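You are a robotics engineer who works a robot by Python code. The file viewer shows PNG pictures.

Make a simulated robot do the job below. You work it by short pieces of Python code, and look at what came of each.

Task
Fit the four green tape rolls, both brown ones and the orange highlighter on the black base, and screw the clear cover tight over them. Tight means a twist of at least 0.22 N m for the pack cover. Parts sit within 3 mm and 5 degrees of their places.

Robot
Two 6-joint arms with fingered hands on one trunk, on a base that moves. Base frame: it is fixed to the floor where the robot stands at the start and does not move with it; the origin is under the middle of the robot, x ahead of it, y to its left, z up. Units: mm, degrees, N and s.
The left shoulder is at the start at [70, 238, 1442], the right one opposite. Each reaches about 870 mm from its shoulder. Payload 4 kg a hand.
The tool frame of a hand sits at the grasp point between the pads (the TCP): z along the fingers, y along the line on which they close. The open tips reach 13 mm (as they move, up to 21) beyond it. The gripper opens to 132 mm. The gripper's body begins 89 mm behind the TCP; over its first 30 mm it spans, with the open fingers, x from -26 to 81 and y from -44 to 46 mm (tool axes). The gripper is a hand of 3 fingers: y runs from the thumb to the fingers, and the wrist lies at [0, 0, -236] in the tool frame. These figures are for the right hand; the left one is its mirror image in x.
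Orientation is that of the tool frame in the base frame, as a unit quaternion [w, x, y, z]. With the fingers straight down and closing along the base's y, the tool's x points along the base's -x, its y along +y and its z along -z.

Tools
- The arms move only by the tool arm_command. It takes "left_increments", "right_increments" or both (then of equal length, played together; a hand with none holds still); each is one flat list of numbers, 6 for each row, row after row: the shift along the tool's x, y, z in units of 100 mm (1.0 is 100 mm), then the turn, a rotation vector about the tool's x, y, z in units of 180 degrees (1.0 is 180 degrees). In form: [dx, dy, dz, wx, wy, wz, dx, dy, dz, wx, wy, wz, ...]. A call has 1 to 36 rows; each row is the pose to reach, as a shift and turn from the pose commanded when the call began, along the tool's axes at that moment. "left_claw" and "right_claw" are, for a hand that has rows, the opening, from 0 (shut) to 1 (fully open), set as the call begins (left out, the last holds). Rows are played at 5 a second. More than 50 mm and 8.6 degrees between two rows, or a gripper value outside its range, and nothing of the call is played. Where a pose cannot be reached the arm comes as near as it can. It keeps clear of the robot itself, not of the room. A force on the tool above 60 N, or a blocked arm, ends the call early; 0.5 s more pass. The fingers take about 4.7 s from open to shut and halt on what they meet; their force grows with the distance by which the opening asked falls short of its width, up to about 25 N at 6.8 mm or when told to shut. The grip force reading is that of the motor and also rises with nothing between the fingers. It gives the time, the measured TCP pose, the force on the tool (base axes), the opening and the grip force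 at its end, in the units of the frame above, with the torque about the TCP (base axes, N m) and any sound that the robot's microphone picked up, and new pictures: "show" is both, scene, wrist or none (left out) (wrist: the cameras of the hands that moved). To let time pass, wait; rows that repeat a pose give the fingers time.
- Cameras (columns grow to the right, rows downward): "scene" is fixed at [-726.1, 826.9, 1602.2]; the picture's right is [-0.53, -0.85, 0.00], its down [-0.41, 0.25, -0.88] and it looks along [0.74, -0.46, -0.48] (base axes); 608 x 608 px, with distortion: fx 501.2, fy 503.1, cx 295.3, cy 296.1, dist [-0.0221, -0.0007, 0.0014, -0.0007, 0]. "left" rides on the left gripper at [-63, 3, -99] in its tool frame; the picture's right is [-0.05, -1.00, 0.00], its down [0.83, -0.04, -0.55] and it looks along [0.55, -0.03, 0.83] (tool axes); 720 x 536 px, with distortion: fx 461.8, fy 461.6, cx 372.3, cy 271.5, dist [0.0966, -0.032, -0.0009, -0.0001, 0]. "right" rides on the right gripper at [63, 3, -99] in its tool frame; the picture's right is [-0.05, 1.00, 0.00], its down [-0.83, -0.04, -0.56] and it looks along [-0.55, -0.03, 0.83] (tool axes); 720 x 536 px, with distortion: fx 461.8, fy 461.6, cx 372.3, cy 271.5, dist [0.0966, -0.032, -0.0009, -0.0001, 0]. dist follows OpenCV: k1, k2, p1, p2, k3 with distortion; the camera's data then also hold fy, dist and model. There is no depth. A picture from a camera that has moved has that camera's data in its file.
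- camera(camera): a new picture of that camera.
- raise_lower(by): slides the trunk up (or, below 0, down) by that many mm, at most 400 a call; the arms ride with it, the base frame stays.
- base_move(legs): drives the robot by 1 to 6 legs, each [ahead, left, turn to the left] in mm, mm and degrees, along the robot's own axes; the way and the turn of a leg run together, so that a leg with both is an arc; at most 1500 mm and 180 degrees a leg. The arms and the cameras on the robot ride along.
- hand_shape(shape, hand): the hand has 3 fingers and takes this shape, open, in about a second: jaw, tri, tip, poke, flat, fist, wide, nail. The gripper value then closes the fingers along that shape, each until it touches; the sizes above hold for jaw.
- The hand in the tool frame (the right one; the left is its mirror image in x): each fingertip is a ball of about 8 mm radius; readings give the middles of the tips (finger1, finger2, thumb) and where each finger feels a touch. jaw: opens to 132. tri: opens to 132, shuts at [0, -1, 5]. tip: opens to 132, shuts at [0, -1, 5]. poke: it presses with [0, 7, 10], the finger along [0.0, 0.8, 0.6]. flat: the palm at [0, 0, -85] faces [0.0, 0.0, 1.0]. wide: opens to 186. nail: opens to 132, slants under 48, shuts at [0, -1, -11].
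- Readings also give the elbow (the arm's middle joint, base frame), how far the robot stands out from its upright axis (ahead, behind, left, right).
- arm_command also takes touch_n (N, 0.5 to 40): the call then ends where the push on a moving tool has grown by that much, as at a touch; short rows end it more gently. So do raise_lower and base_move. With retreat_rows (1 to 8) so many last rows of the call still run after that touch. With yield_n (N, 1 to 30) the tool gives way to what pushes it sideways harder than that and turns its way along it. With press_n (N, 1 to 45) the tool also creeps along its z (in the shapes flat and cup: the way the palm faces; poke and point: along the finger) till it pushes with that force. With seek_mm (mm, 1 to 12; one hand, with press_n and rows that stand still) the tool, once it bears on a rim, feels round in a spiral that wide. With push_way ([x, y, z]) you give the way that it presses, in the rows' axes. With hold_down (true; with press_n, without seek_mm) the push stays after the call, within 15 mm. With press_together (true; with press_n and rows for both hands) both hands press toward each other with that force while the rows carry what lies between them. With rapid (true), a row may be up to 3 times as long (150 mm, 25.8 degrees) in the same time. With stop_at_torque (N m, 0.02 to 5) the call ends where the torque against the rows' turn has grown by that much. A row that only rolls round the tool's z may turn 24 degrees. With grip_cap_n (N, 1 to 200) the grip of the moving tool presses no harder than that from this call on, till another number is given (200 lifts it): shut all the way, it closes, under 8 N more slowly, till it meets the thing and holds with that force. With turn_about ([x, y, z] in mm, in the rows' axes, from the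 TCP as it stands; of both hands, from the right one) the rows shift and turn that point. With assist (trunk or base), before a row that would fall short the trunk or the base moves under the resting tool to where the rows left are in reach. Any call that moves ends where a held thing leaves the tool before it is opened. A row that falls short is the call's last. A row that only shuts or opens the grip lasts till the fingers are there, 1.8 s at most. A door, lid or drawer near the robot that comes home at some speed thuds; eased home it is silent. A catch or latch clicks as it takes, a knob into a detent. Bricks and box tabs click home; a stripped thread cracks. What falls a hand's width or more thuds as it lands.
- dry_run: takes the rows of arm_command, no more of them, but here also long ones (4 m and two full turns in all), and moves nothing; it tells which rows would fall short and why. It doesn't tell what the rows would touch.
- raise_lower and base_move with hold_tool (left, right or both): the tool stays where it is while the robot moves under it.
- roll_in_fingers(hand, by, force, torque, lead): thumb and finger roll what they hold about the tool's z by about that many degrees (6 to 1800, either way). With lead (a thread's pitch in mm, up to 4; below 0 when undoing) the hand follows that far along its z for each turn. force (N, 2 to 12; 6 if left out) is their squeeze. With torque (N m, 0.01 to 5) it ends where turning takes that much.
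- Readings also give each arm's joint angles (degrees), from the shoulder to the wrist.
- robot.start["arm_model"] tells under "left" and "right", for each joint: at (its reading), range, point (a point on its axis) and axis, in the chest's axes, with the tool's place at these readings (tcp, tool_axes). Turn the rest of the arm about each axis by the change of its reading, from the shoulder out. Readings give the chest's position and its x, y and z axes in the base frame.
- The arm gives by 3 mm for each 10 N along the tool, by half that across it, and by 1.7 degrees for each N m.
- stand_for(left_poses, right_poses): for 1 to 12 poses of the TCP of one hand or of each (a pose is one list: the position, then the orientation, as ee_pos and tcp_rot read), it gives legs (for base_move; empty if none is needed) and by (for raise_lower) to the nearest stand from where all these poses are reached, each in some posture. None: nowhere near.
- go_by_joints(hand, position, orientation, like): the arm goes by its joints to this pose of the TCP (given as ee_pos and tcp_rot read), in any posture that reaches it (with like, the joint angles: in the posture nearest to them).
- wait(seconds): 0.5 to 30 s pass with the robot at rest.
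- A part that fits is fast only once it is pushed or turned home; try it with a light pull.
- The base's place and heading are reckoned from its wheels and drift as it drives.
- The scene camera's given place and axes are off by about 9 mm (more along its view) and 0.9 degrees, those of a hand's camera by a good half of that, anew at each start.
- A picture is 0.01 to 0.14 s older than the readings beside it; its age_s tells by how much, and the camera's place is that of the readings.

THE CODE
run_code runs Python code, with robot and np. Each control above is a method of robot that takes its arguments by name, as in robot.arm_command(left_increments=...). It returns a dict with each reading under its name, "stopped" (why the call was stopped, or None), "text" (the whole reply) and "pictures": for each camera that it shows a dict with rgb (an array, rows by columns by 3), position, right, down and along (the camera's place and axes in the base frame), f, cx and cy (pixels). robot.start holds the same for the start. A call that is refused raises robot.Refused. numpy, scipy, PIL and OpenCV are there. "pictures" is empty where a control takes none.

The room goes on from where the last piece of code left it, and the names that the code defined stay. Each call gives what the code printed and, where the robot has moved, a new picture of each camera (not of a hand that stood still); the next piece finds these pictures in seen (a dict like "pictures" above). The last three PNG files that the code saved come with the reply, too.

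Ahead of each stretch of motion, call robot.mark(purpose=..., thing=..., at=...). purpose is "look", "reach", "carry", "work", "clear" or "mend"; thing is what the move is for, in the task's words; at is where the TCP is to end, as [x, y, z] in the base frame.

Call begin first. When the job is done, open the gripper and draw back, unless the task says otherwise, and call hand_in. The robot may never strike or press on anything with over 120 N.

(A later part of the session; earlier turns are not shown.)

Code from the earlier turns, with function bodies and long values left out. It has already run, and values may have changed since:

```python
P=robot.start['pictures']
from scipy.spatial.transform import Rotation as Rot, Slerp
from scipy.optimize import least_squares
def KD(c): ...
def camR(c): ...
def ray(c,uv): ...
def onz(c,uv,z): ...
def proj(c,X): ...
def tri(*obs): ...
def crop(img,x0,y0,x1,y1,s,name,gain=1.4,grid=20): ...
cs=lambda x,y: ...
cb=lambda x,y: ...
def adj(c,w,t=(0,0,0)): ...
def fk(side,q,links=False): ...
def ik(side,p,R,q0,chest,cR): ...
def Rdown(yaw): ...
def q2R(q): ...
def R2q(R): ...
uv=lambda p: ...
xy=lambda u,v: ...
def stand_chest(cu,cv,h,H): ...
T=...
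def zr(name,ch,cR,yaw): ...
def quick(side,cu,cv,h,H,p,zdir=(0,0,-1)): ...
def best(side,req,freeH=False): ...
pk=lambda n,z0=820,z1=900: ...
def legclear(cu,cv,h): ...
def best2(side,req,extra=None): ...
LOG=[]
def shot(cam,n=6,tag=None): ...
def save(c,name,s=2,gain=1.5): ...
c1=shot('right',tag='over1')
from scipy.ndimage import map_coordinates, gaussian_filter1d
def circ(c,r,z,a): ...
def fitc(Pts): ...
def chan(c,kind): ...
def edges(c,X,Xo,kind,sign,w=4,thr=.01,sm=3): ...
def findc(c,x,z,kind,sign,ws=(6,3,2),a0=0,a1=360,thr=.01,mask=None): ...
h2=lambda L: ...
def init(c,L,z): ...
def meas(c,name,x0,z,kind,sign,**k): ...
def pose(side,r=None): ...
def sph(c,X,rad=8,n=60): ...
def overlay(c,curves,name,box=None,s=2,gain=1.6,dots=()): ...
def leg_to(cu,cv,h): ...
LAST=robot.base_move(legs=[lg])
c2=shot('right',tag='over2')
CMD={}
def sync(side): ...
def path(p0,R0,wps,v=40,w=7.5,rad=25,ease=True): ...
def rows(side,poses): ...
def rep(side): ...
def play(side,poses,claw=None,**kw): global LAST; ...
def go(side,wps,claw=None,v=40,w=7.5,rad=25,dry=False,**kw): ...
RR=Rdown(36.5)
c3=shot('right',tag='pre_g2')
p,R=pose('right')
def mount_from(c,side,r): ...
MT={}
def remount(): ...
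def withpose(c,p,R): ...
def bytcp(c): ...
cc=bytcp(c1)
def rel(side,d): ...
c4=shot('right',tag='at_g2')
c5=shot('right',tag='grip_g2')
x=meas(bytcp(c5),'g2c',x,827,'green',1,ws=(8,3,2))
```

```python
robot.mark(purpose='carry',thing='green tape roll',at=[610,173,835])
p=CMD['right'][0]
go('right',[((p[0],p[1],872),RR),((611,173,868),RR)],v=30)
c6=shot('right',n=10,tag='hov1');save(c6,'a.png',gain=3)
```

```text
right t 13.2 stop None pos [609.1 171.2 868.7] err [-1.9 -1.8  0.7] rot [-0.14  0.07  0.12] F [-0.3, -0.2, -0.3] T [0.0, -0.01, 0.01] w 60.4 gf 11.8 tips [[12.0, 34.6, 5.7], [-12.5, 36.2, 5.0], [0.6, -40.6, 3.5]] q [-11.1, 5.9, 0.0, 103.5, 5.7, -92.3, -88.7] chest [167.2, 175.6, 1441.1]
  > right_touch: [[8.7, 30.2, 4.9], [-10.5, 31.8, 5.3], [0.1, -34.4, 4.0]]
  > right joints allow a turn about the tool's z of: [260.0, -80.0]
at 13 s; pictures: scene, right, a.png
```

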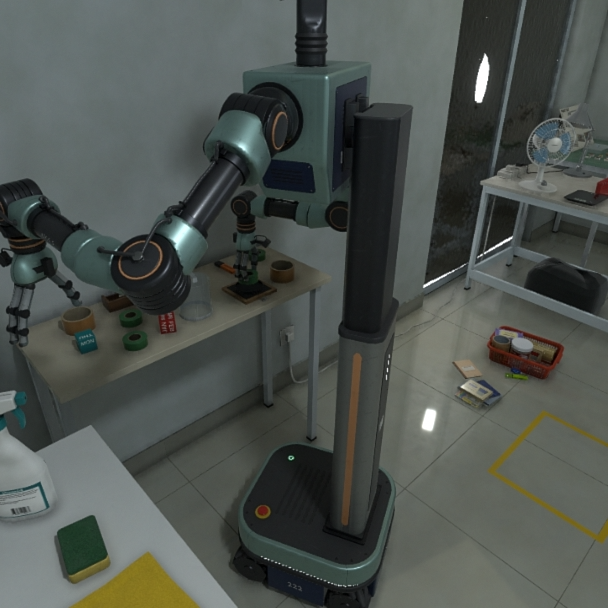

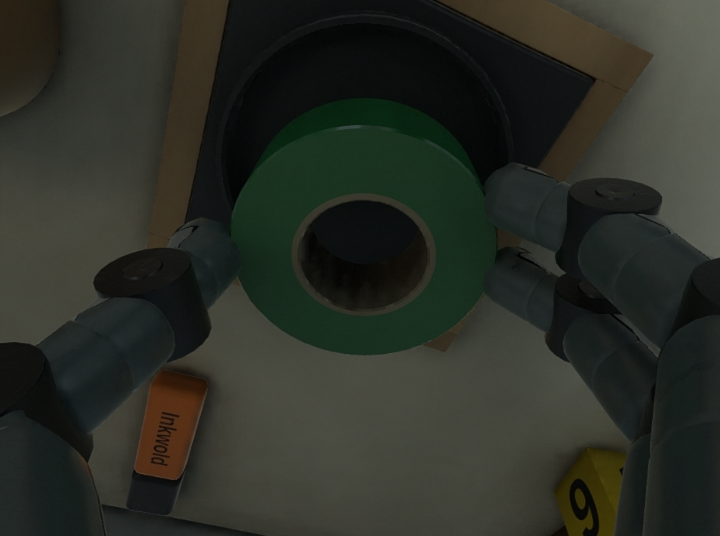

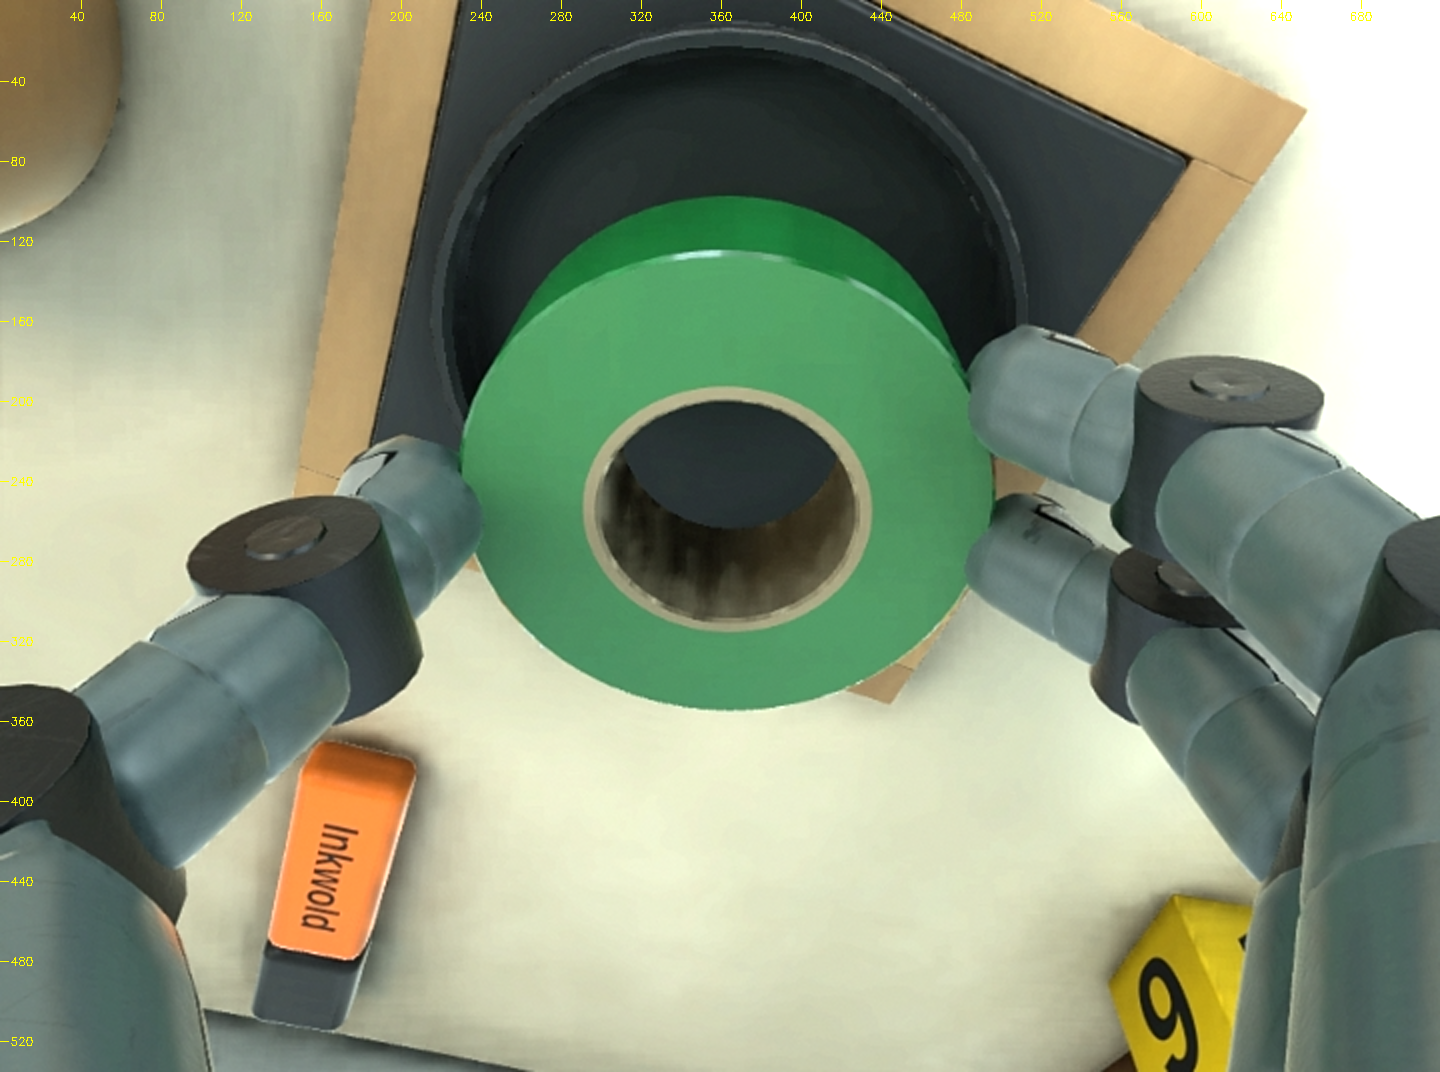

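```python
def sqside(x,k,z,S,n=50,e=0):
    th=np.radians(x[2]+90*k);nn=np.array([np.cos(th),np.sin(th)]);tt=np.array([-nn[1],nn[0]])
    return np.c_[x[:2]+nn*(S/2+e)+np.linspace(-.47,.47,n)[:,None]*S*tt,np.full(n,z)]
def woodmask(c,e,z,x,k):
    th=np.radians(x[2]+90*k);nn=np.array([np.cos(th),np.sin(th),0]);X=onz(c,e,z);I=chan(c,'red')
    g=lambda d:map_coordinates(I,proj(c,X+d*nn)[:,::-1].T,order=1,mode='nearest')
    return g(-2.5),g(2.5)
def findsq(c,x,z,S=None,ws=(10,4,2),inner=False,ok=None):
    x=np.array(x,float)
    for w in ws:
        Es=[];Ks=[]
        for k in range(4):
            e=edges(c,sqside(x,k,z,x[3]),sqside(x,k,z,x[3],e=1),'red',-1,w,.02)
            if len(e):
                a,b=woodmask(c,e,z,x,k);m=(a-b>.1)&(b>.02)
                if ok is not None: m&=ok(e)
                Es.append(e[m]);Ks+=[k]*int(m.sum())
        Es=np.vstack(Es);Ks=np.array(Ks)
        def f(p):
            X=onz(c,Es,z if S is None else p[3]);th=np.radians(p[2]+90*Ks)
            return (X[:,0]-p[0])*np.cos(th)+(X[:,1]-p[1])*np.sin(th)-(p[3] if S is None else S)/2
        r=least_squares(f,np.r_[x[:3],x[3] if S is None else z],loss='cauchy',f_scale=.2 if w<5 else .6)
        if S is None: x=r.x
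        else: x=np.r_[r.x[:3],S];z=r.x[3]
    g=np.abs(r.fun)<.5
    print('frame',x,'z',round(z,1),np.bincount(Ks[g],minlength=4),round(r.fun[g].std(),2));return x,z,Es[g],Ks[g]
for z in (808,811,814):
    findsq(bytcp(c1),(612,172,11,133),z);findsq(bytcp(c6),(611,171,11,133),z)
for z in (820,823):
    meas(bytcp(c1),'neck',(611,171.5,48.7),z,'L',-1,ws=(3,2),a0=-60,a1=150,thr=.005)
    cc=bytcp(c6)
    meas(cc,'neck',init(cc,[(432,320),(730,28),(1027,310),(490,150)],z),z,'L',-1,ws=(3,2),a0=125,a1=335,thr=.005)
    meas(cc,'necki',init(cc,[(445,320),(730,46),(1012,310),(505,155)],z),z,'L',1,ws=(3,2),a0=125,a1=335,thr=.005)
for z in (866,868,870): meas(cc,'g2c',(610,169,18.4),z,'green',1,ws=(8,3,2))
```

```text
frame [612.06 170.89  10.87 135.23] z 808 [36 50 41 49] 0.19
frame [610.7  168.6   10.93 135.46] z 808 [ 3 24 13 34] 0.06
frame [611.29 169.96  10.87 133.97] z 811 [36 50 41 49] 0.19
frame [609.7  168.    10.93 132.92] z 811 [ 3 24 13 34] 0.06
frame [610.52 169.03  10.87 132.71] z 814 [36 50 41 49] 0.19
frame [608.68 167.39  10.93 130.37] z 814 [ 3 24 13 34] 0.06
neck 820 [611.7  171.46  48.89] (108, 0.14)
neck 820 [610.47 168.55  49.42] (108, 0.11)
necki 820 [610.95 168.61  47.67] (109, 0.07)
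neck 823 [610.9  170.49  48.42] (108, 0.14)
neck 823 [609.38 167.91  48.42] (109, 0.11)
necki 823 [609.85 167.96  46.7 ] (109, 0.06)
g2c 866 [611.59 169.55  18.78] (120, 0.02)
g2c 868 [610.52 168.9   18.41] (120, 0.02)
g2c 870 [609.44 168.25  18.04] (120, 0.02)
at 13 s; pictures: none, as the robot has not moved
```

```python
def lower(side,dxy,zfast,zend,R=None,touch=3,step=1.5,vf=8):
    p0,R0=CMD[side];R=R0 if R is None else R
    tgt=np.r_[p0[:2]+dxy,zfast]
    ps=path(p0,R0,[(np.r_[tgt[:2],p0[2]*.6+zfast*.4],R),(tgt,R)],v=vf,rad=3,ease=False)
    ps+=[(np.r_[tgt[:2],z],R) for z in np.arange(zfast-step,zend-.01,-step)]
    r=play(side,ps,touch_n=touch)
    if r['stopped']: CMD[side]=(np.r_[tgt[:2],pose(side)[0][2]-1],R)
    return r
r=lower('right',np.array([-.7,-.8]),839,829)
c7=shot('right',n=10,tag='set1');cc=bytcp(c7);p=pose('right')[0]
findsq(cc,(610,168,11,135),808.6,S=135.0)
for dz in (-1,0,1): meas(cc,'g2c',(610,168,18.4),p[2]+dz,'green',1,ws=(8,3,2))
x=meas(cc,'neck',(609.5,168,48.4),823,'L',-1,ws=(4,2),a0=135,a1=320,thr=.005)
save(c7,'a.png',gain=3)
```

```text
right t 15.3 stop stopped in row 6 (right hand): the force on the tool changed by as much as was asked; the commanded pose now lies on the row's line, as far along as the tool got pos [609.7 171.2 840.1] err [-0.6 -1.  10.1] rot [-0.14  0.07  0.12] F [0.0, -0.2, 0.3] T [0.0, 0.01, 0.03] w 60.4 gf 12.3 tips [[12.0, 34.6, 5.7], [-12.5, 36.2, 5.0], [0.0, -41.8, 3.7]] q [-10.6, 5.2, 0.0, 97.8, 5.0, -87.2, -89.3] chest [167.2, 175.6, 1441.1]
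  > right_touch: [[8.9, 29.8, 5.0], [-10.1, 31.5, 5.1], [0.4, -35.8, 4.2]]
  > right joints allow a turn about the tool's z of: [260.0, -80.0]
  > stopped in row 6 (right hand): the force on the tool changed by as much as was asked; the commanded pose now lies on the row's line, as far along as the tool got
frame [611.21 168.21  10.87 135.  ] z 809.5 [30 30 15 29] 0.06
g2c 839.1 [611.41 168.95  18.5 ] (120, 0.02)
g2c 840.1 [610.87 168.62  18.31] (120, 0.02)
g2c 841.1 [610.33 168.29  18.13] (120, 0.02)
neck 823 [610.3  167.74  48.58] (99, 0.13)
at 15 s; pictures: scene, right, a.png
```

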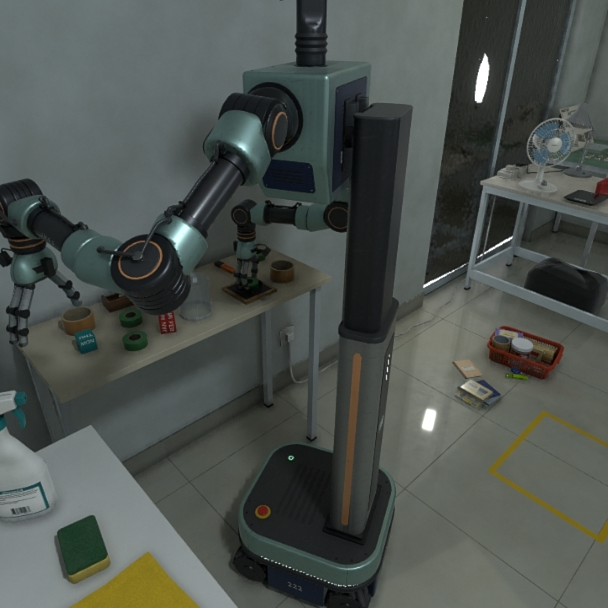

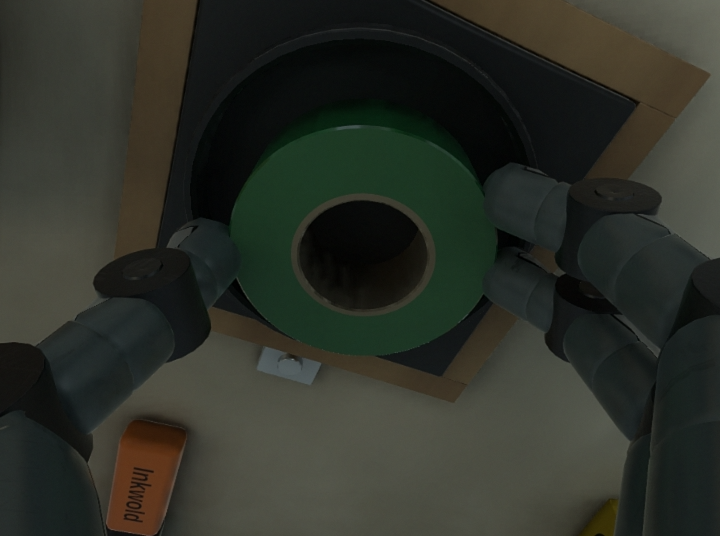

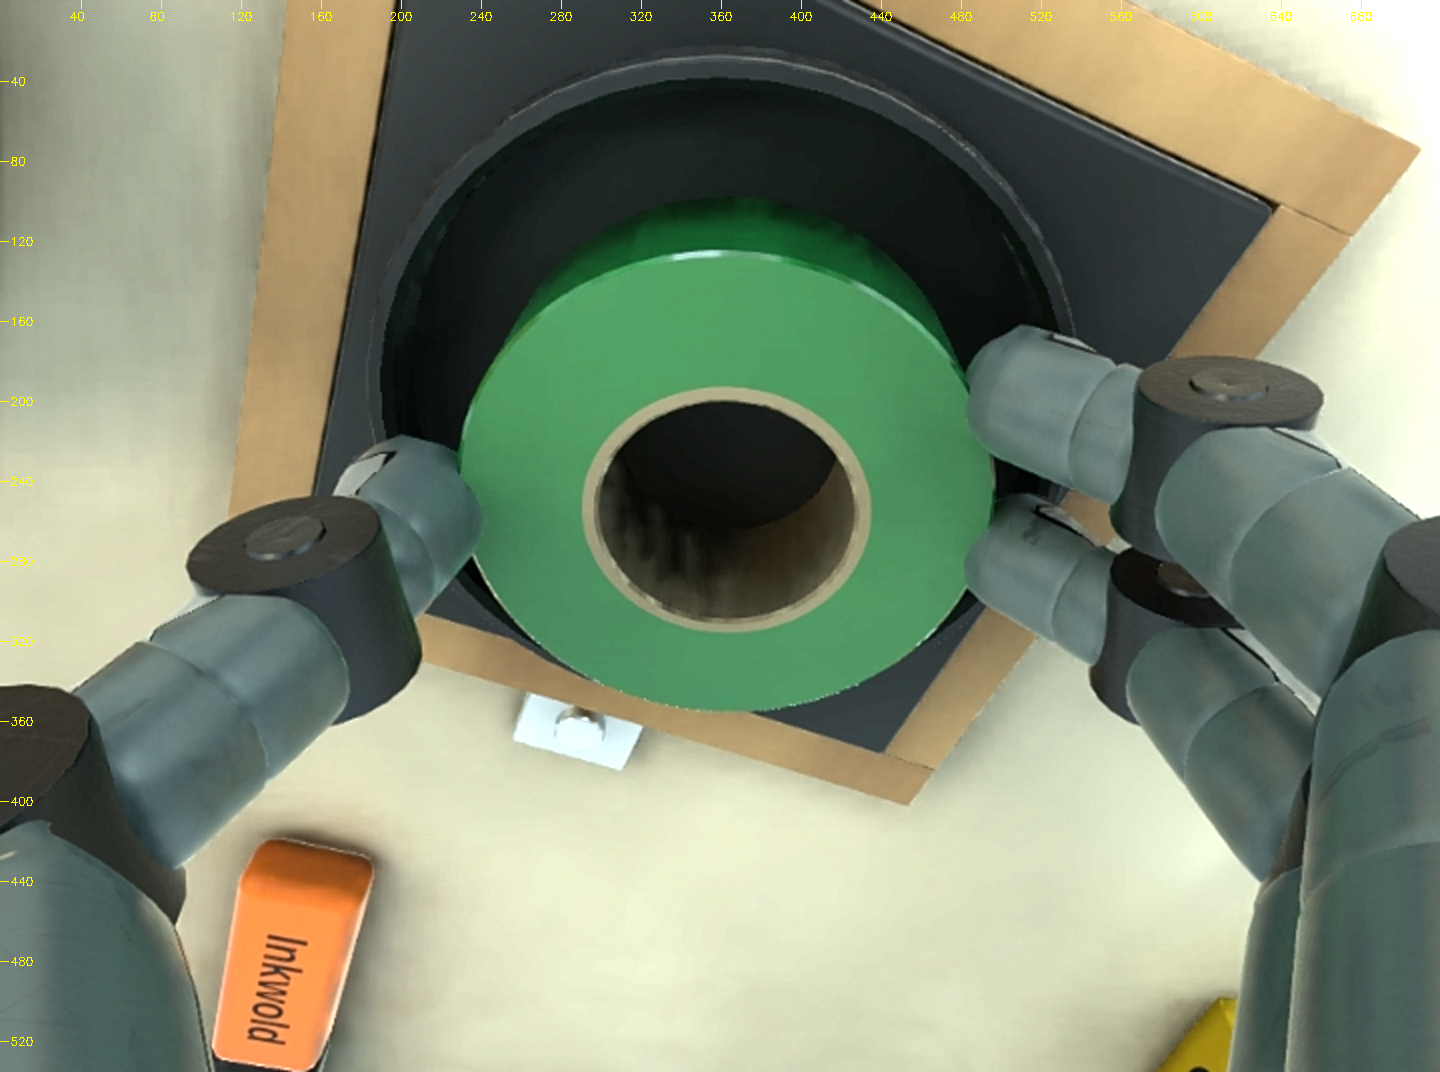

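```python
robot.mark(purpose='clear',thing='green tape roll',at=[610,171,880])
play('right',[CMD['right']],claw=90/132)
c8=shot('right',n=6,tag='rel1');cc=bytcp(c8);p=pose('right')[0]
def coreat(cc,x0,z0,r=18.39,ws=(8,3,2),**k):
    x,e,q=findc(cc,(x0[0],x0[1],r),z0,'green',1,ws=ws,**k)
    z=cc['position'][2]-(cc['position'][2]-z0)*r/x[2];x=fitc(onz(cc,e,z))[0];print('core',x[:2],'z',round(z,1),q);return np.r_[x[:2],z]
findsq(cc,(610,168,11,135),808.6,S=135.0);coreat(cc,(611,168),839)
robot.mark(purpose='reach',thing='green tape roll',at=[824,26,825])
p=CMD['right'][0]
go('right',[((p[0],p[1],885),RR),((824.5,27,870),RR)],v=35,rad=20)
c9=shot('right',tag='pre_g1');g=coreat(bytcp(c9),(824,24),827,ws=(14,5,2))
```

```text
right t 16.8 stop None pos [609.5 171.  840.2] err [-0.8 -1.2  1.1] rot [-0.14  0.07  0.12] F [0.2, 0.0, 0.4] T [-0.01, -0.01, -0.02] w 89.3 gf 0.1 tips [[11.4, 52.7, 4.7], [-12.1, 52.7, 4.7], [0.1, -54.1, 3.5]] q [-10.6, 5.2, 0.0, 97.8, 5.1, -87.2, -89.3] chest [167.0, 175.5, 1441.1]
  > left_mean force: [-0.02, 0.02, -0.15]
  > right_mean force: [0.01, -0.19, 0.13]
  > right joints allow a turn about the tool's z of: [260.0, -80.0]
frame [611.21 168.13  10.84 135.  ] z 809.4 [36 35 16 25] 0.06
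core [610.75 168.68] z 839.6 (120, 0.02)
right t 19.5 stop None pos [822.8  26.2 871.2] err [-1.7 -0.8  1.2] rot [-0.04  0.11  0.12] F [0.1, -0.5, 0.3] T [-0.03, -0.03, 0.0] w 89.4 gf 0.0 tips [[11.4, 52.7, 4.7], [-12.1, 52.7, 4.7], [0.1, -54.1, 3.5]] q [10.0, 34.8, 0.0, 65.6, 34.8, -79.9, -103.9] chest [166.6, 174.2, 1441.9]
  > right joints allow a turn about the tool's z of: [270.0, -60.0]
core [826.63  23.31] z 828.2 (120, 0.02)
at 19 s; pictures: scene, right
```

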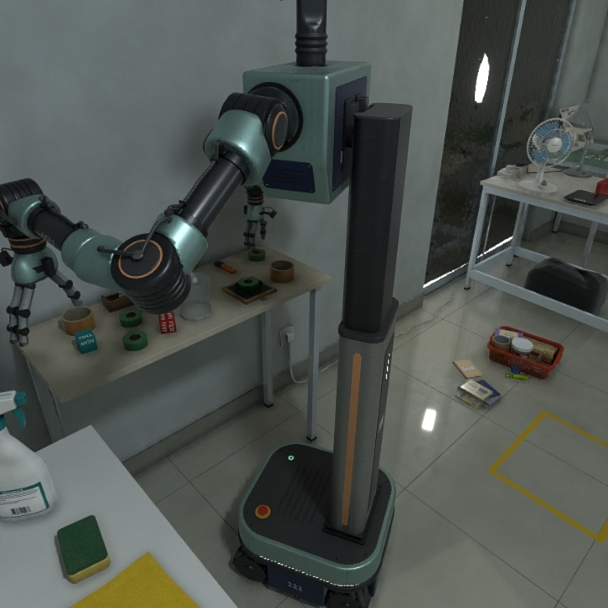

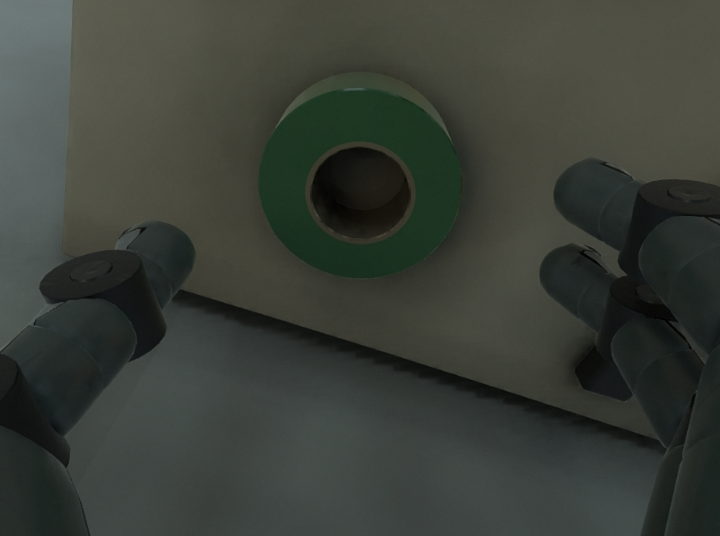

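```python
go('right',[(rel('right',(2.1,-.7,-46.5)),RR)],v=20)
play('right',[CMD['right']],claw=0,grip_cap_n=12)
assert 55<LAST['right_grip_width']<66
robot.mark(purpose='carry',thing='green tape roll',at=[610,171,861])
p=CMD['right'][0]
go('right',[((p[0],p[1],890),RR),((610.3,171.6,890),RR),((610.3,171.6,872),RR)],v=32,rad=18)
c10=shot('right',n=8,tag='hov2');cc=bytcp(c10);p=pose('right')[0]
findsq(cc,(610,168,11,135),809,S=135.0);coreat(cc,(611,168),p[2]+3)
x=meas(cc,'neck',(609.8,168,48.4),823,'L',-1,ws=(4,2),a0=135,a1=320,thr=.005)
save(c10,'a.png',gain=3)
```

```text
right t 20.8 stop None pos [825.4  24.9 822.3] err [-1.2 -1.4 -1.2] rot [-0.14  0.07  0.12] F [1.0, 0.3, -0.1] T [0.01, 0.01, -0.02] w 89.4 gf 0.1 tips [[11.4, 52.7, 4.7], [-12.1, 52.7, 4.7], [0.1, -54.1, 3.5]] q [14.9, 30.7, 0.0, 52.0, 31.2, -72.0, -109.3] chest [166.6, 174.3, 1441.9]
  > right joints allow a turn about the tool's z of: [280.0, -60.0]
right t 22.9 stop None pos [825.3  24.9 822. ] err [-1.3 -1.4 -1.5] rot [-0.14  0.07  0.12] F [-0.5, 0.2, 0.8] T [0.02, 0.03, -0.01] w 60.9 gf 11.7 tips [[12.5, 35.1, 5.0], [-12.3, 37.3, 4.9], [0.4, -42.0, 3.8]] q [14.9, 30.7, 0.0, 52.0, 31.1, -72.0, -109.3] chest [166.8, 174.3, 1441.9]
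  > left_mean force: [-0.26, 0.07, -0.17]
  > right_mean force: [-0.19, -0.04, -0.16]
  > right_touch: [[10.8, 30.0, 5.0], [-10.8, 31.2, 4.8], [-1.3, -35.9, 4.7]]
  > right joints allow a turn about the tool's z of: [280.0, -60.0]
right t 25.9 stop None pos [608.6 170.6 872.2] err [-1.7 -1.   0.2] rot [-0.14  0.07  0.12] F [0.5, -0.6, -0.8] T [0.0, -0.03, -0.03] w 60.6 gf 11.8 tips [[12.5, 35.1, 5.0], [-12.3, 37.3, 4.9], [0.4, -42.0, 3.8]] q [-11.5, 6.0, 0.0, 104.5, 5.8, -93.1, -88.6] chest [167.5, 174.4, 1441.7]
  > right_touch: [[10.3, 30.0, 4.7], [-9.9, 30.8, 5.6], [-0.4, -35.7, 4.0]]
  > right joints allow a turn about the tool's z of: [260.0, -80.0]
frame [611.68 169.59  11.05 135.  ] z 808.3 [ 2 18 15 35] 0.08
core [610.28 168.23] z 875.3 (120, 0.02)
neck 823 [610.36 168.88  48.44] (116, 0.11)
at 26 s; pictures: scene, right, a.png
```

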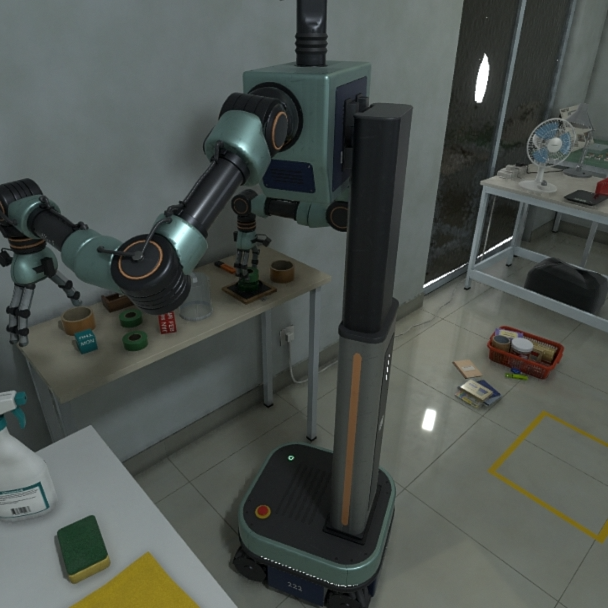

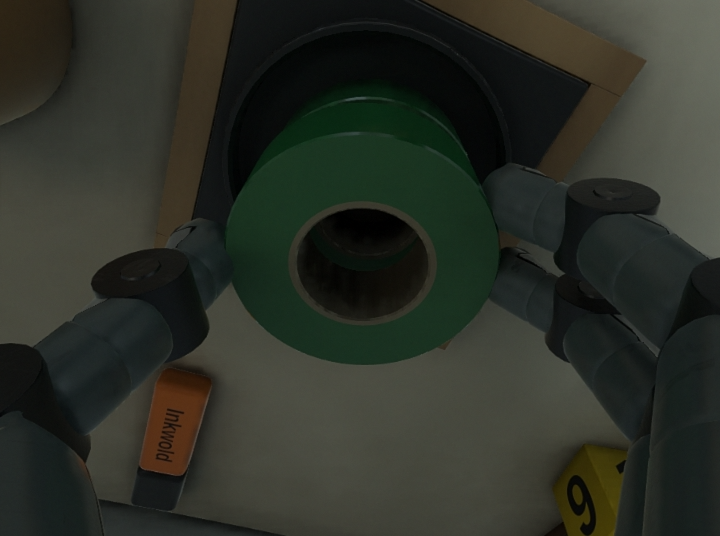

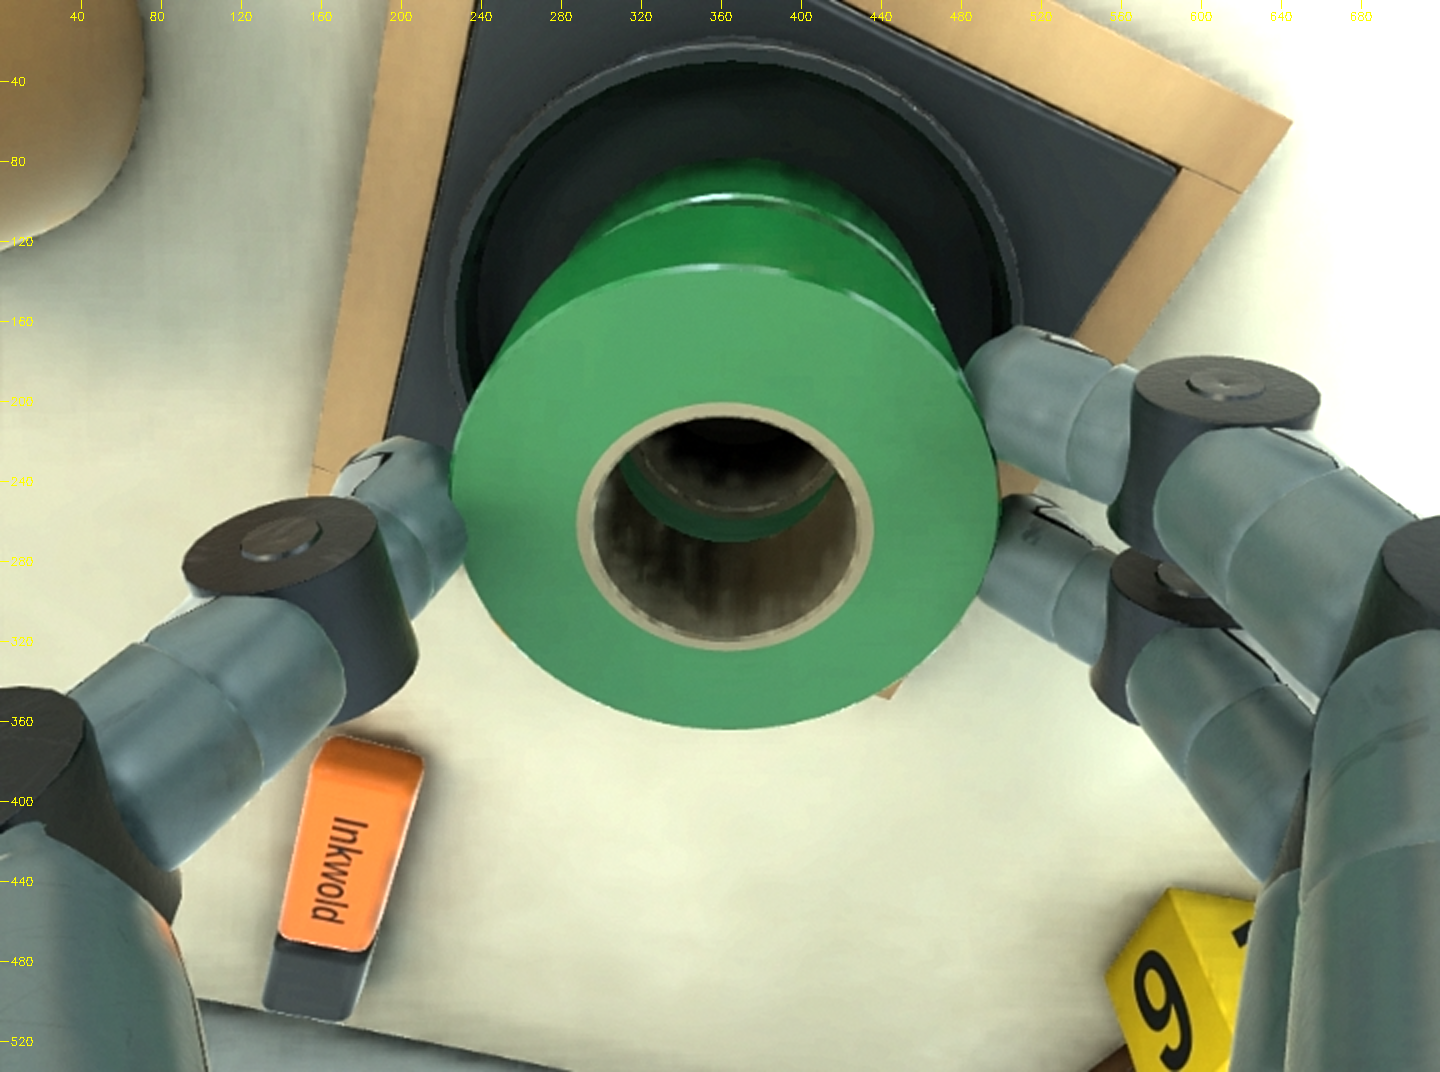

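```python
r=lower('right',np.array([.3,.8]),864,855,vf=4)
c11=shot('right',n=8,tag='set2');cc=bytcp(c11);p=pose('right')[0]
findsq(cc,(610,168,11,135),809,S=135.0);coreat(cc,(611,168),p[2]+3)
x=meas(cc,'neck',(609.8,168,48.4),823,'L',-1,ws=(4,2),a0=135,a1=320,thr=.005)
G=np.meshgrid(np.arange(60,300,5.),np.arange(-100,340,5.),np.arange(-40,1,5.),np.array([1491.]),indexing='ij')
req=[pk('g4',820,950),pk('g3',820,950),pk('b2',840,940),pk('base',850,990),pk('cover',985,995)]
ms={f'{nm}{z}':quick('left',*G,(*T[nm],z))[0] for grp in req for nm,z in grp}
m=np.minimum.reduce(list(ms.values()));m=np.where(legclear(*G[:3])>70,m,-99)
for k in range(m.shape[2]):
    mm=m[:,:,k,0];i=np.unravel_index(mm.argmax(),mm.shape)+(k,0);print(round(m[i],1),[float(g[i]) for g in G])
```

```text
right t 28.2 stop stopped in row 9 (right hand): the force on the tool changed by as much as was asked; the commanded pose now lies on the row's line, as far along as the tool got pos [608.9 172.7 860.6] err [-1.7  0.3  5.6] rot [-0.14  0.07  0.12] F [0.3, 0.3, -1.0] T [0.01, 0.01, 0.02] w 60.6 gf 12.4 tips [[12.5, 35.1, 5.0], [-12.3, 37.3, 4.9], [0.4, -42.0, 3.8]] q [-11.0, 5.5, 0.0, 101.8, 5.4, -90.8, -88.9] chest [167.2, 174.8, 1441.7]
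  > right_touch: [[9.8, 29.0, 5.1], [-10.6, 31.7, 5.1], [-0.9, -35.9, 4.0]]
  > right joints allow a turn about the tool's z of: [260.0, -80.0]
  > stopped in row 9 (right hand): the force on the tool changed by as much as was asked; the commanded pose now lies on the row's line, as far along as the tool got
frame [610.67 169.47  10.92 135.  ] z 809.5 [ 6 25 14 32] 0.06
core [610.56 170.17] z 864.1 (120, 0.02)
neck 823 [609.86 169.15  48.74] (113, 0.12)
4.1 [180.0, 300.0, -40.0, 1491.0]
3.9 [160.0, 260.0, -35.0, 1491.0]
0.9 [180.0, 195.0, -30.0, 1491.0]
-2.5 [195.0, 150.0, -25.0, 1491.0]
-5.1 [255.0, 50.0, -20.0, 1491.0]
-9.0 [245.0, 50.0, -15.0, 1491.0]
-13.1 [235.0, 55.0, -10.0, 1491.0]
-17.1 [175.0, 200.0, -5.0, 1491.0]
-20.2 [180.0, 205.0, 0.0, 1491.0]
at 28 s; pictures: scene, right
```

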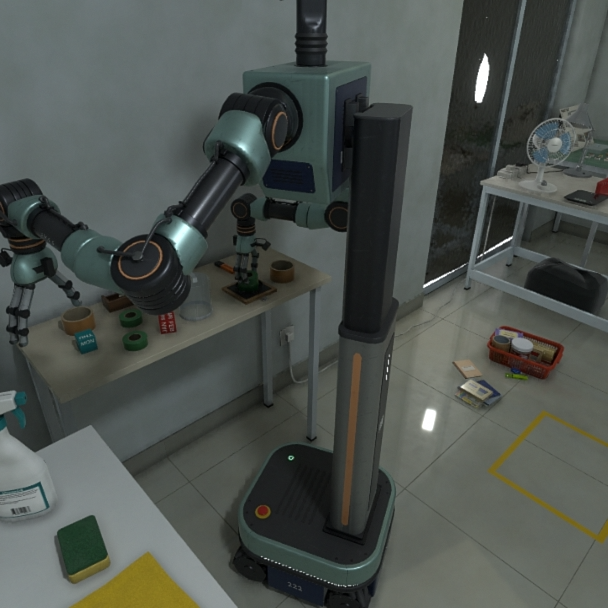

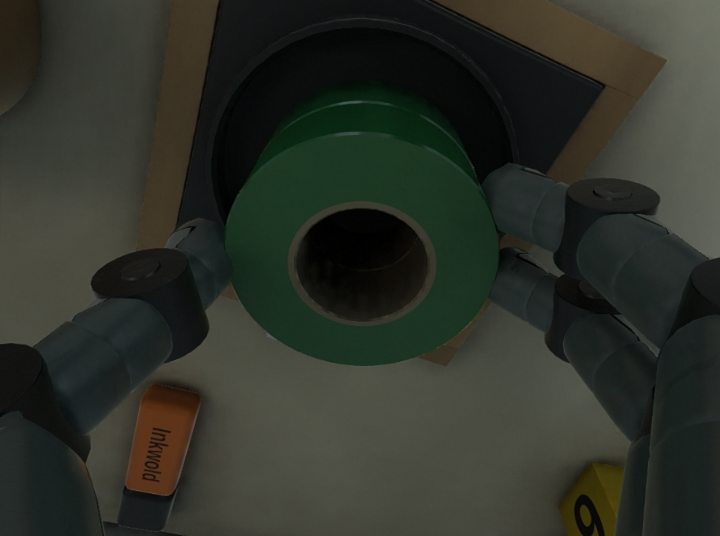

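```python
robot.mark(purpose='clear',thing='green tape roll',at=[610,172,965])
play('right',[CMD['right']],claw=80/132)
go('right',[(rel('right',(0,0,55)),RR)],claw=112/132,v=25)
c12=shot('right',n=8,tag='up2a')
LAST=robot.raise_lower(by=50);sync('right');sync('left');rep('right');print(LAST['trunk travel left (down, up)'])
c13=shot('right',n=8,tag='up2b')
for c in (c12,c13):
    cc=bytcp(c);findsq(cc,(610,169,11,135),809,S=135.0);coreat(cc,(610.5,170),864)
    x=meas(cc,'neck',(609.8,169,48.4),823,'L',-1,ws=(4,2),a0=110,a1=330,thr=.005)
save(c13,'a.png',gain=2.5)
for st in [(155,285,-37.5,1491),(160,300,-40,1491),(165,280,-37.5,1491)]:
    print(st,{n+str(z):round(float(quick('left',*st,(*T[n],z))[0]),1) for grp in req for n,z in grp})
```

```text
right t 29.3 stop None pos [609.3 172.4 860.1] err [-1.3  0.   0.5] rot [-0.14  0.07  0.12] F [0.4, 0.6, 0.1] T [-0.01, -0.02, 0.0] w 77.8 gf 0.2 tips [[12.1, 47.5, 4.8], [-12.4, 47.4, 4.4], [0.5, -49.7, 3.8]] q [-10.9, 5.6, 0.0, 101.6, 5.5, -90.7, -88.9] chest [167.0, 174.7, 1441.7]
  > left_mean force: [0.34, 0.02, 0.14]
  > right_mean force: [-0.24, -0.07, 0.34]
  > right joints allow a turn about the tool's z of: [260.0, -80.0]
right t 30.6 stop None pos [609.3 172.5 914.3] err [-1.3  0.1 -0.3] rot [-0.22 -0.07  0.12] F [-0.2, -0.6, -0.6] T [0.01, 0.0, 0.0] w 111.5 gf 0.0 tips [[11.7, 63.8, 5.3], [-12.4, 64.9, 5.5], [-0.2, -64.8, 3.9]] q [-11.0, 7.1, 0.0, 111.7, 6.9, -100.5, -87.4] chest [167.0, 174.7, 1441.7]
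  > right joints allow a turn about the tool's z of: [260.0, -80.0]
right t 31.8 stop None pos [610.9 171.5 963.6] err [0. 0. 0.] rot [0. 0. 0.] F [0.1, 0.2, -0.2] T [-0.01, 0.03, 0.0] w 111.5 gf 0.1 tips [[11.7, 63.8, 5.3], [-12.4, 64.9, 5.5], [-0.2, -64.8, 3.9]] q [-11.0, 7.0, 0.0, 111.4, 7.0, -100.3, -87.4] chest [166.8, 175.7, 1491.3]
[-937.0, 3.0]
frame [610.77 170.04  10.95 135.  ] z 807.4 [35 50 10 34] 0.1
core [610.41 170.76] z 863.8 (120, 0.02)
neck 823 [609.48 169.48  48.31] (103, 0.11)
frame [612.02 168.5   10.97 135.  ] z 807.1 [39 50  6 32] 0.16
core [611.64 169.35] z 864.9 (120, 0.02)
neck 823 [610.8  168.26  48.38] (87, 0.14)
(155, 285, -37.5, 1491) {'g4820': 14.7, 'g4950': 5.1, 'g3820': 15.8, 'g3950': 10.7, 'b2840': 5.5, 'b2940': 7.1, 'base850': 0.8, 'base990': 5.7, 'cover985': 10.9, 'cover995': 9.1}
(160, 300, -40, 1491) {'g4820': 14.7, 'g4950': 4.5, 'g3820': 15.5, 'g3950': 9.9, 'b2840': 8.6, 'b2940': 6.0, 'base850': 1.2, 'base990': 6.7, 'cover985': 11.0, 'cover995': 9.2}
(165, 280, -37.5, 1491) {'g4820': 14.6, 'g4950': 4.4, 'g3820': 15.7, 'g3950': 10.2, 'b2840': 7.5, 'b2940': 6.5, 'base850': 3.4, 'base990': 4.8, 'cover985': 10.8, 'cover995': 9.0}
at 32 s; pictures: scene, right, left, a.png
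```

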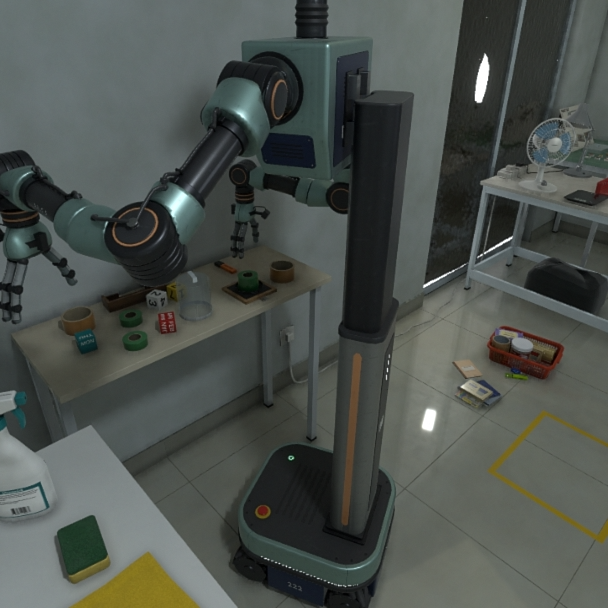

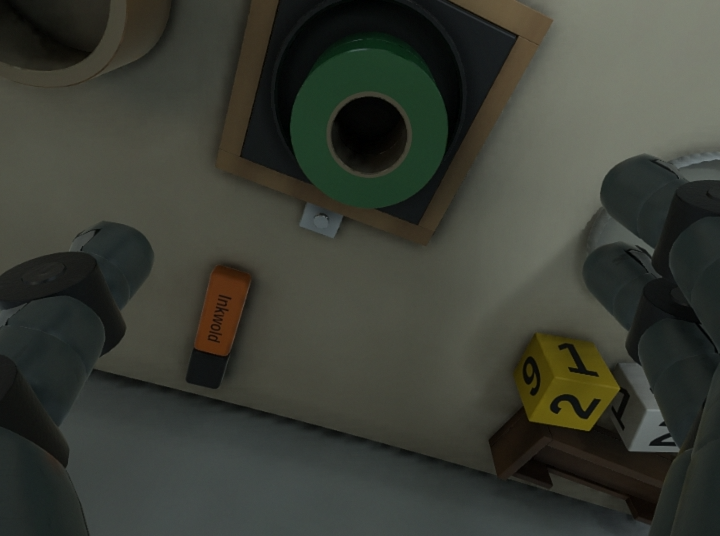

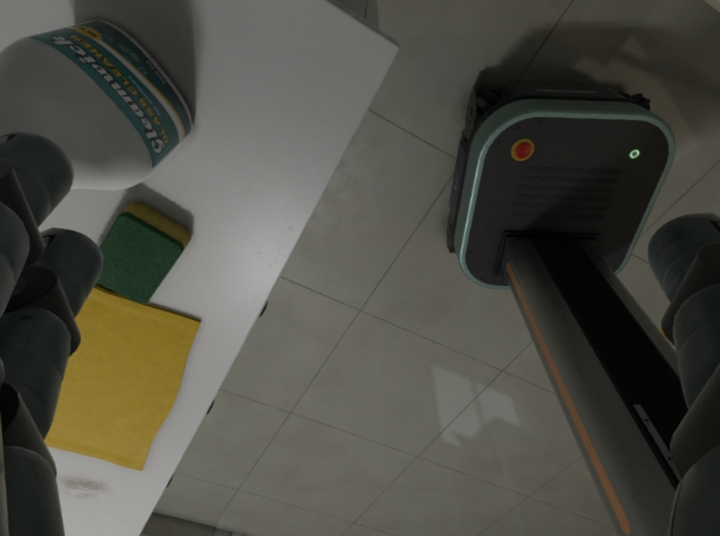

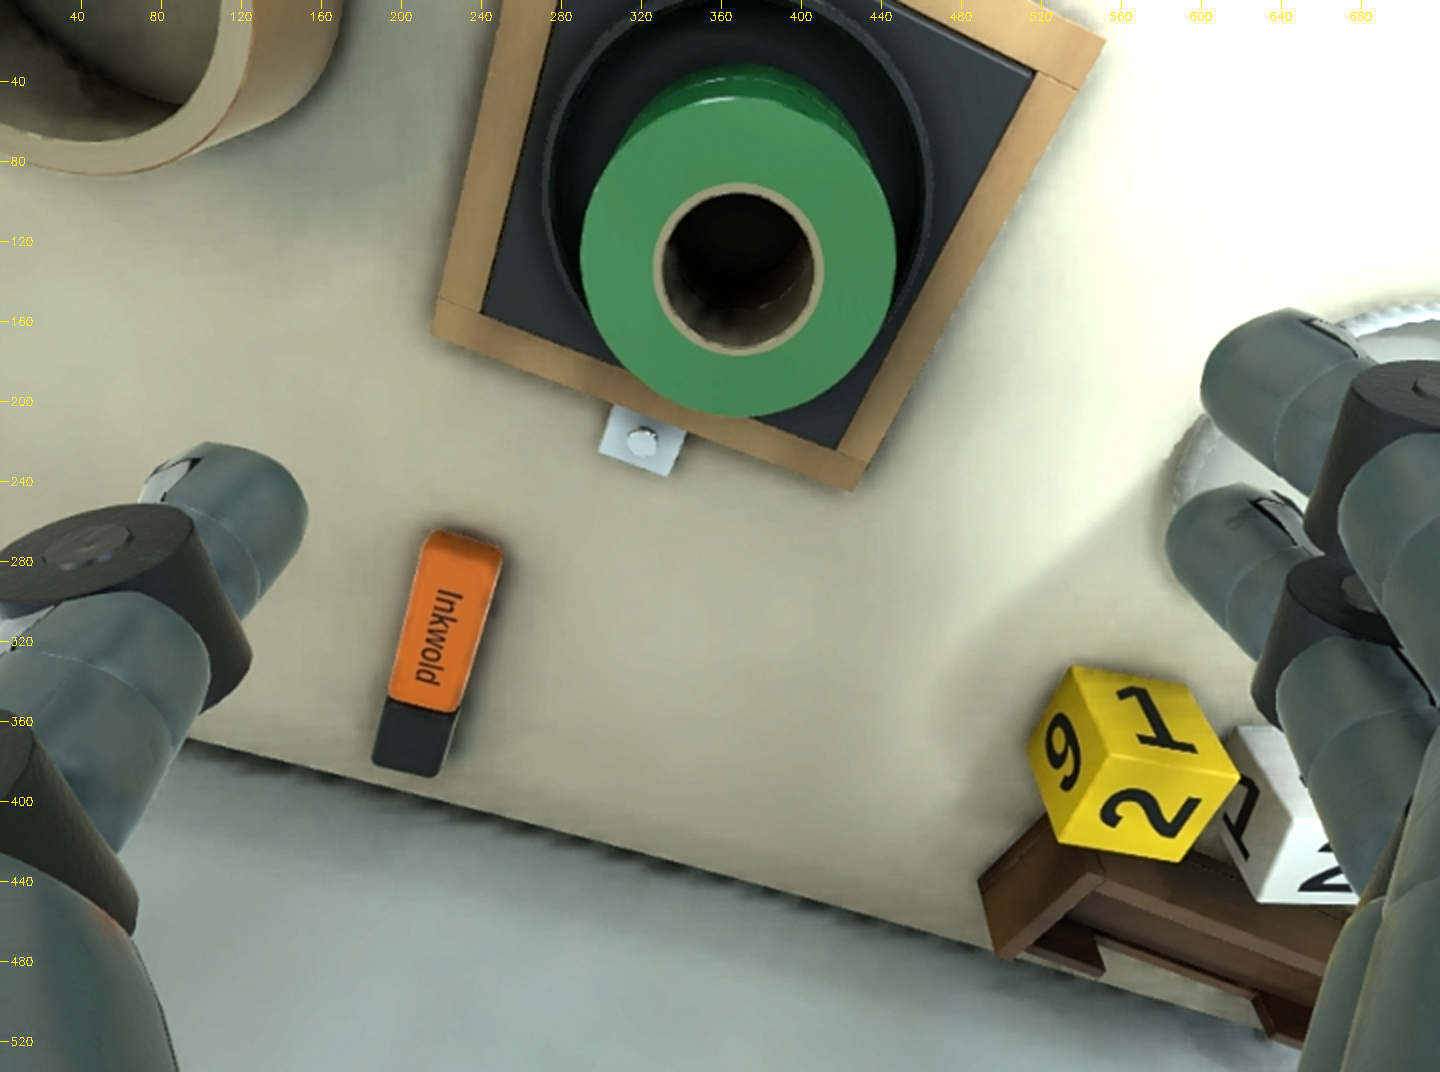

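```python
# left camera mount from the fingertips' outlines, against the right hand's
def toolcam(side,t,Rm): d=dict(P[side]);d.update(position=np.array(t,float),right=Rm[:,0],down=Rm[:,1],along=Rm[:,2]);return d
def ext(side,t,Rm):
    s=1 if side=='right' else -1;c=toolcam(side,t,Rm);o=[]
    for k,tp in enumerate([(12*s,74,5),(-12*s,74,5),(0,-75,4)]):
        q=sph(c,np.array(tp,float),9 if k==2 else 8,400);o+=[q[:,0].min() if (k<2)==(s==1) else q[:,0].max(),q[:,1].min()]
    return np.array(o)
oR=np.array([644.3,152,620.3,239.5,115,223.5]);oL=np.array([72.5,131,102,227.5,648,213])
dR=oR-ext('right',*MT['right']);print(dR)
r=least_squares(lambda t:ext('right',t,MT['right'][1])-oR,MT['right'][0]);print('right',r.x,r.fun)
r=least_squares(lambda t:ext('left',t,MT['left'][1])+dR*[-1,1,-1,1,-1,1]-oL,MT['left'][0]);print('left',r.x,r.fun)
MT['left']=(r.x,MT['left'][1])
robot.mark(purpose='reach',thing='green tape roll',at=[622,563,825])
lg=leg_to(165,282,-37.5);print(lg)
LAST=robot.base_move(legs=[lg]);sync('right');sync('left');rep('left');print(LAST['robot x, y, heading'],uv(LAST['robot x, y, heading']))
l2=shot('left',n=8,tag='Lover');save(l2,'a.png',gain=2)
```

```text
[-0.31 -5.38  0.54 -7.03 -9.81 -6.73]
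right [ 60.72   4.12 -97.9 ] [ 0.38 -2.44 -0.97  1.82  0.48  0.97]
left [-56.09   1.66 -92.39] [ 0.09 -0.05 -0.06  1.45 -0.06 -1.34]
[-48.49338964143704, 151.14611424984386, -63.0]
left t 35.1 stop None pos [ 686.2  533.6 1141.2] err [0. 0. 0.] rot [0. 0. 0.] F [0.0, -0.6, -0.9] T [0.03, 0.01, -0.03] w 131.7 gf 0.1 tips [[-11.6, 74.0, 5.4], [12.0, 73.5, 4.8], [1.1, -74.6, 4.0]] q [5.2, 56.6, 0.0, 106.4, 59.0, -104.0, 104.1] chest [106.9, 308.8, 1491.7]
[106.2, 309.7, -26.4] [164.33 283.17]
at 35 s; pictures: scene, right, left, a.png
```

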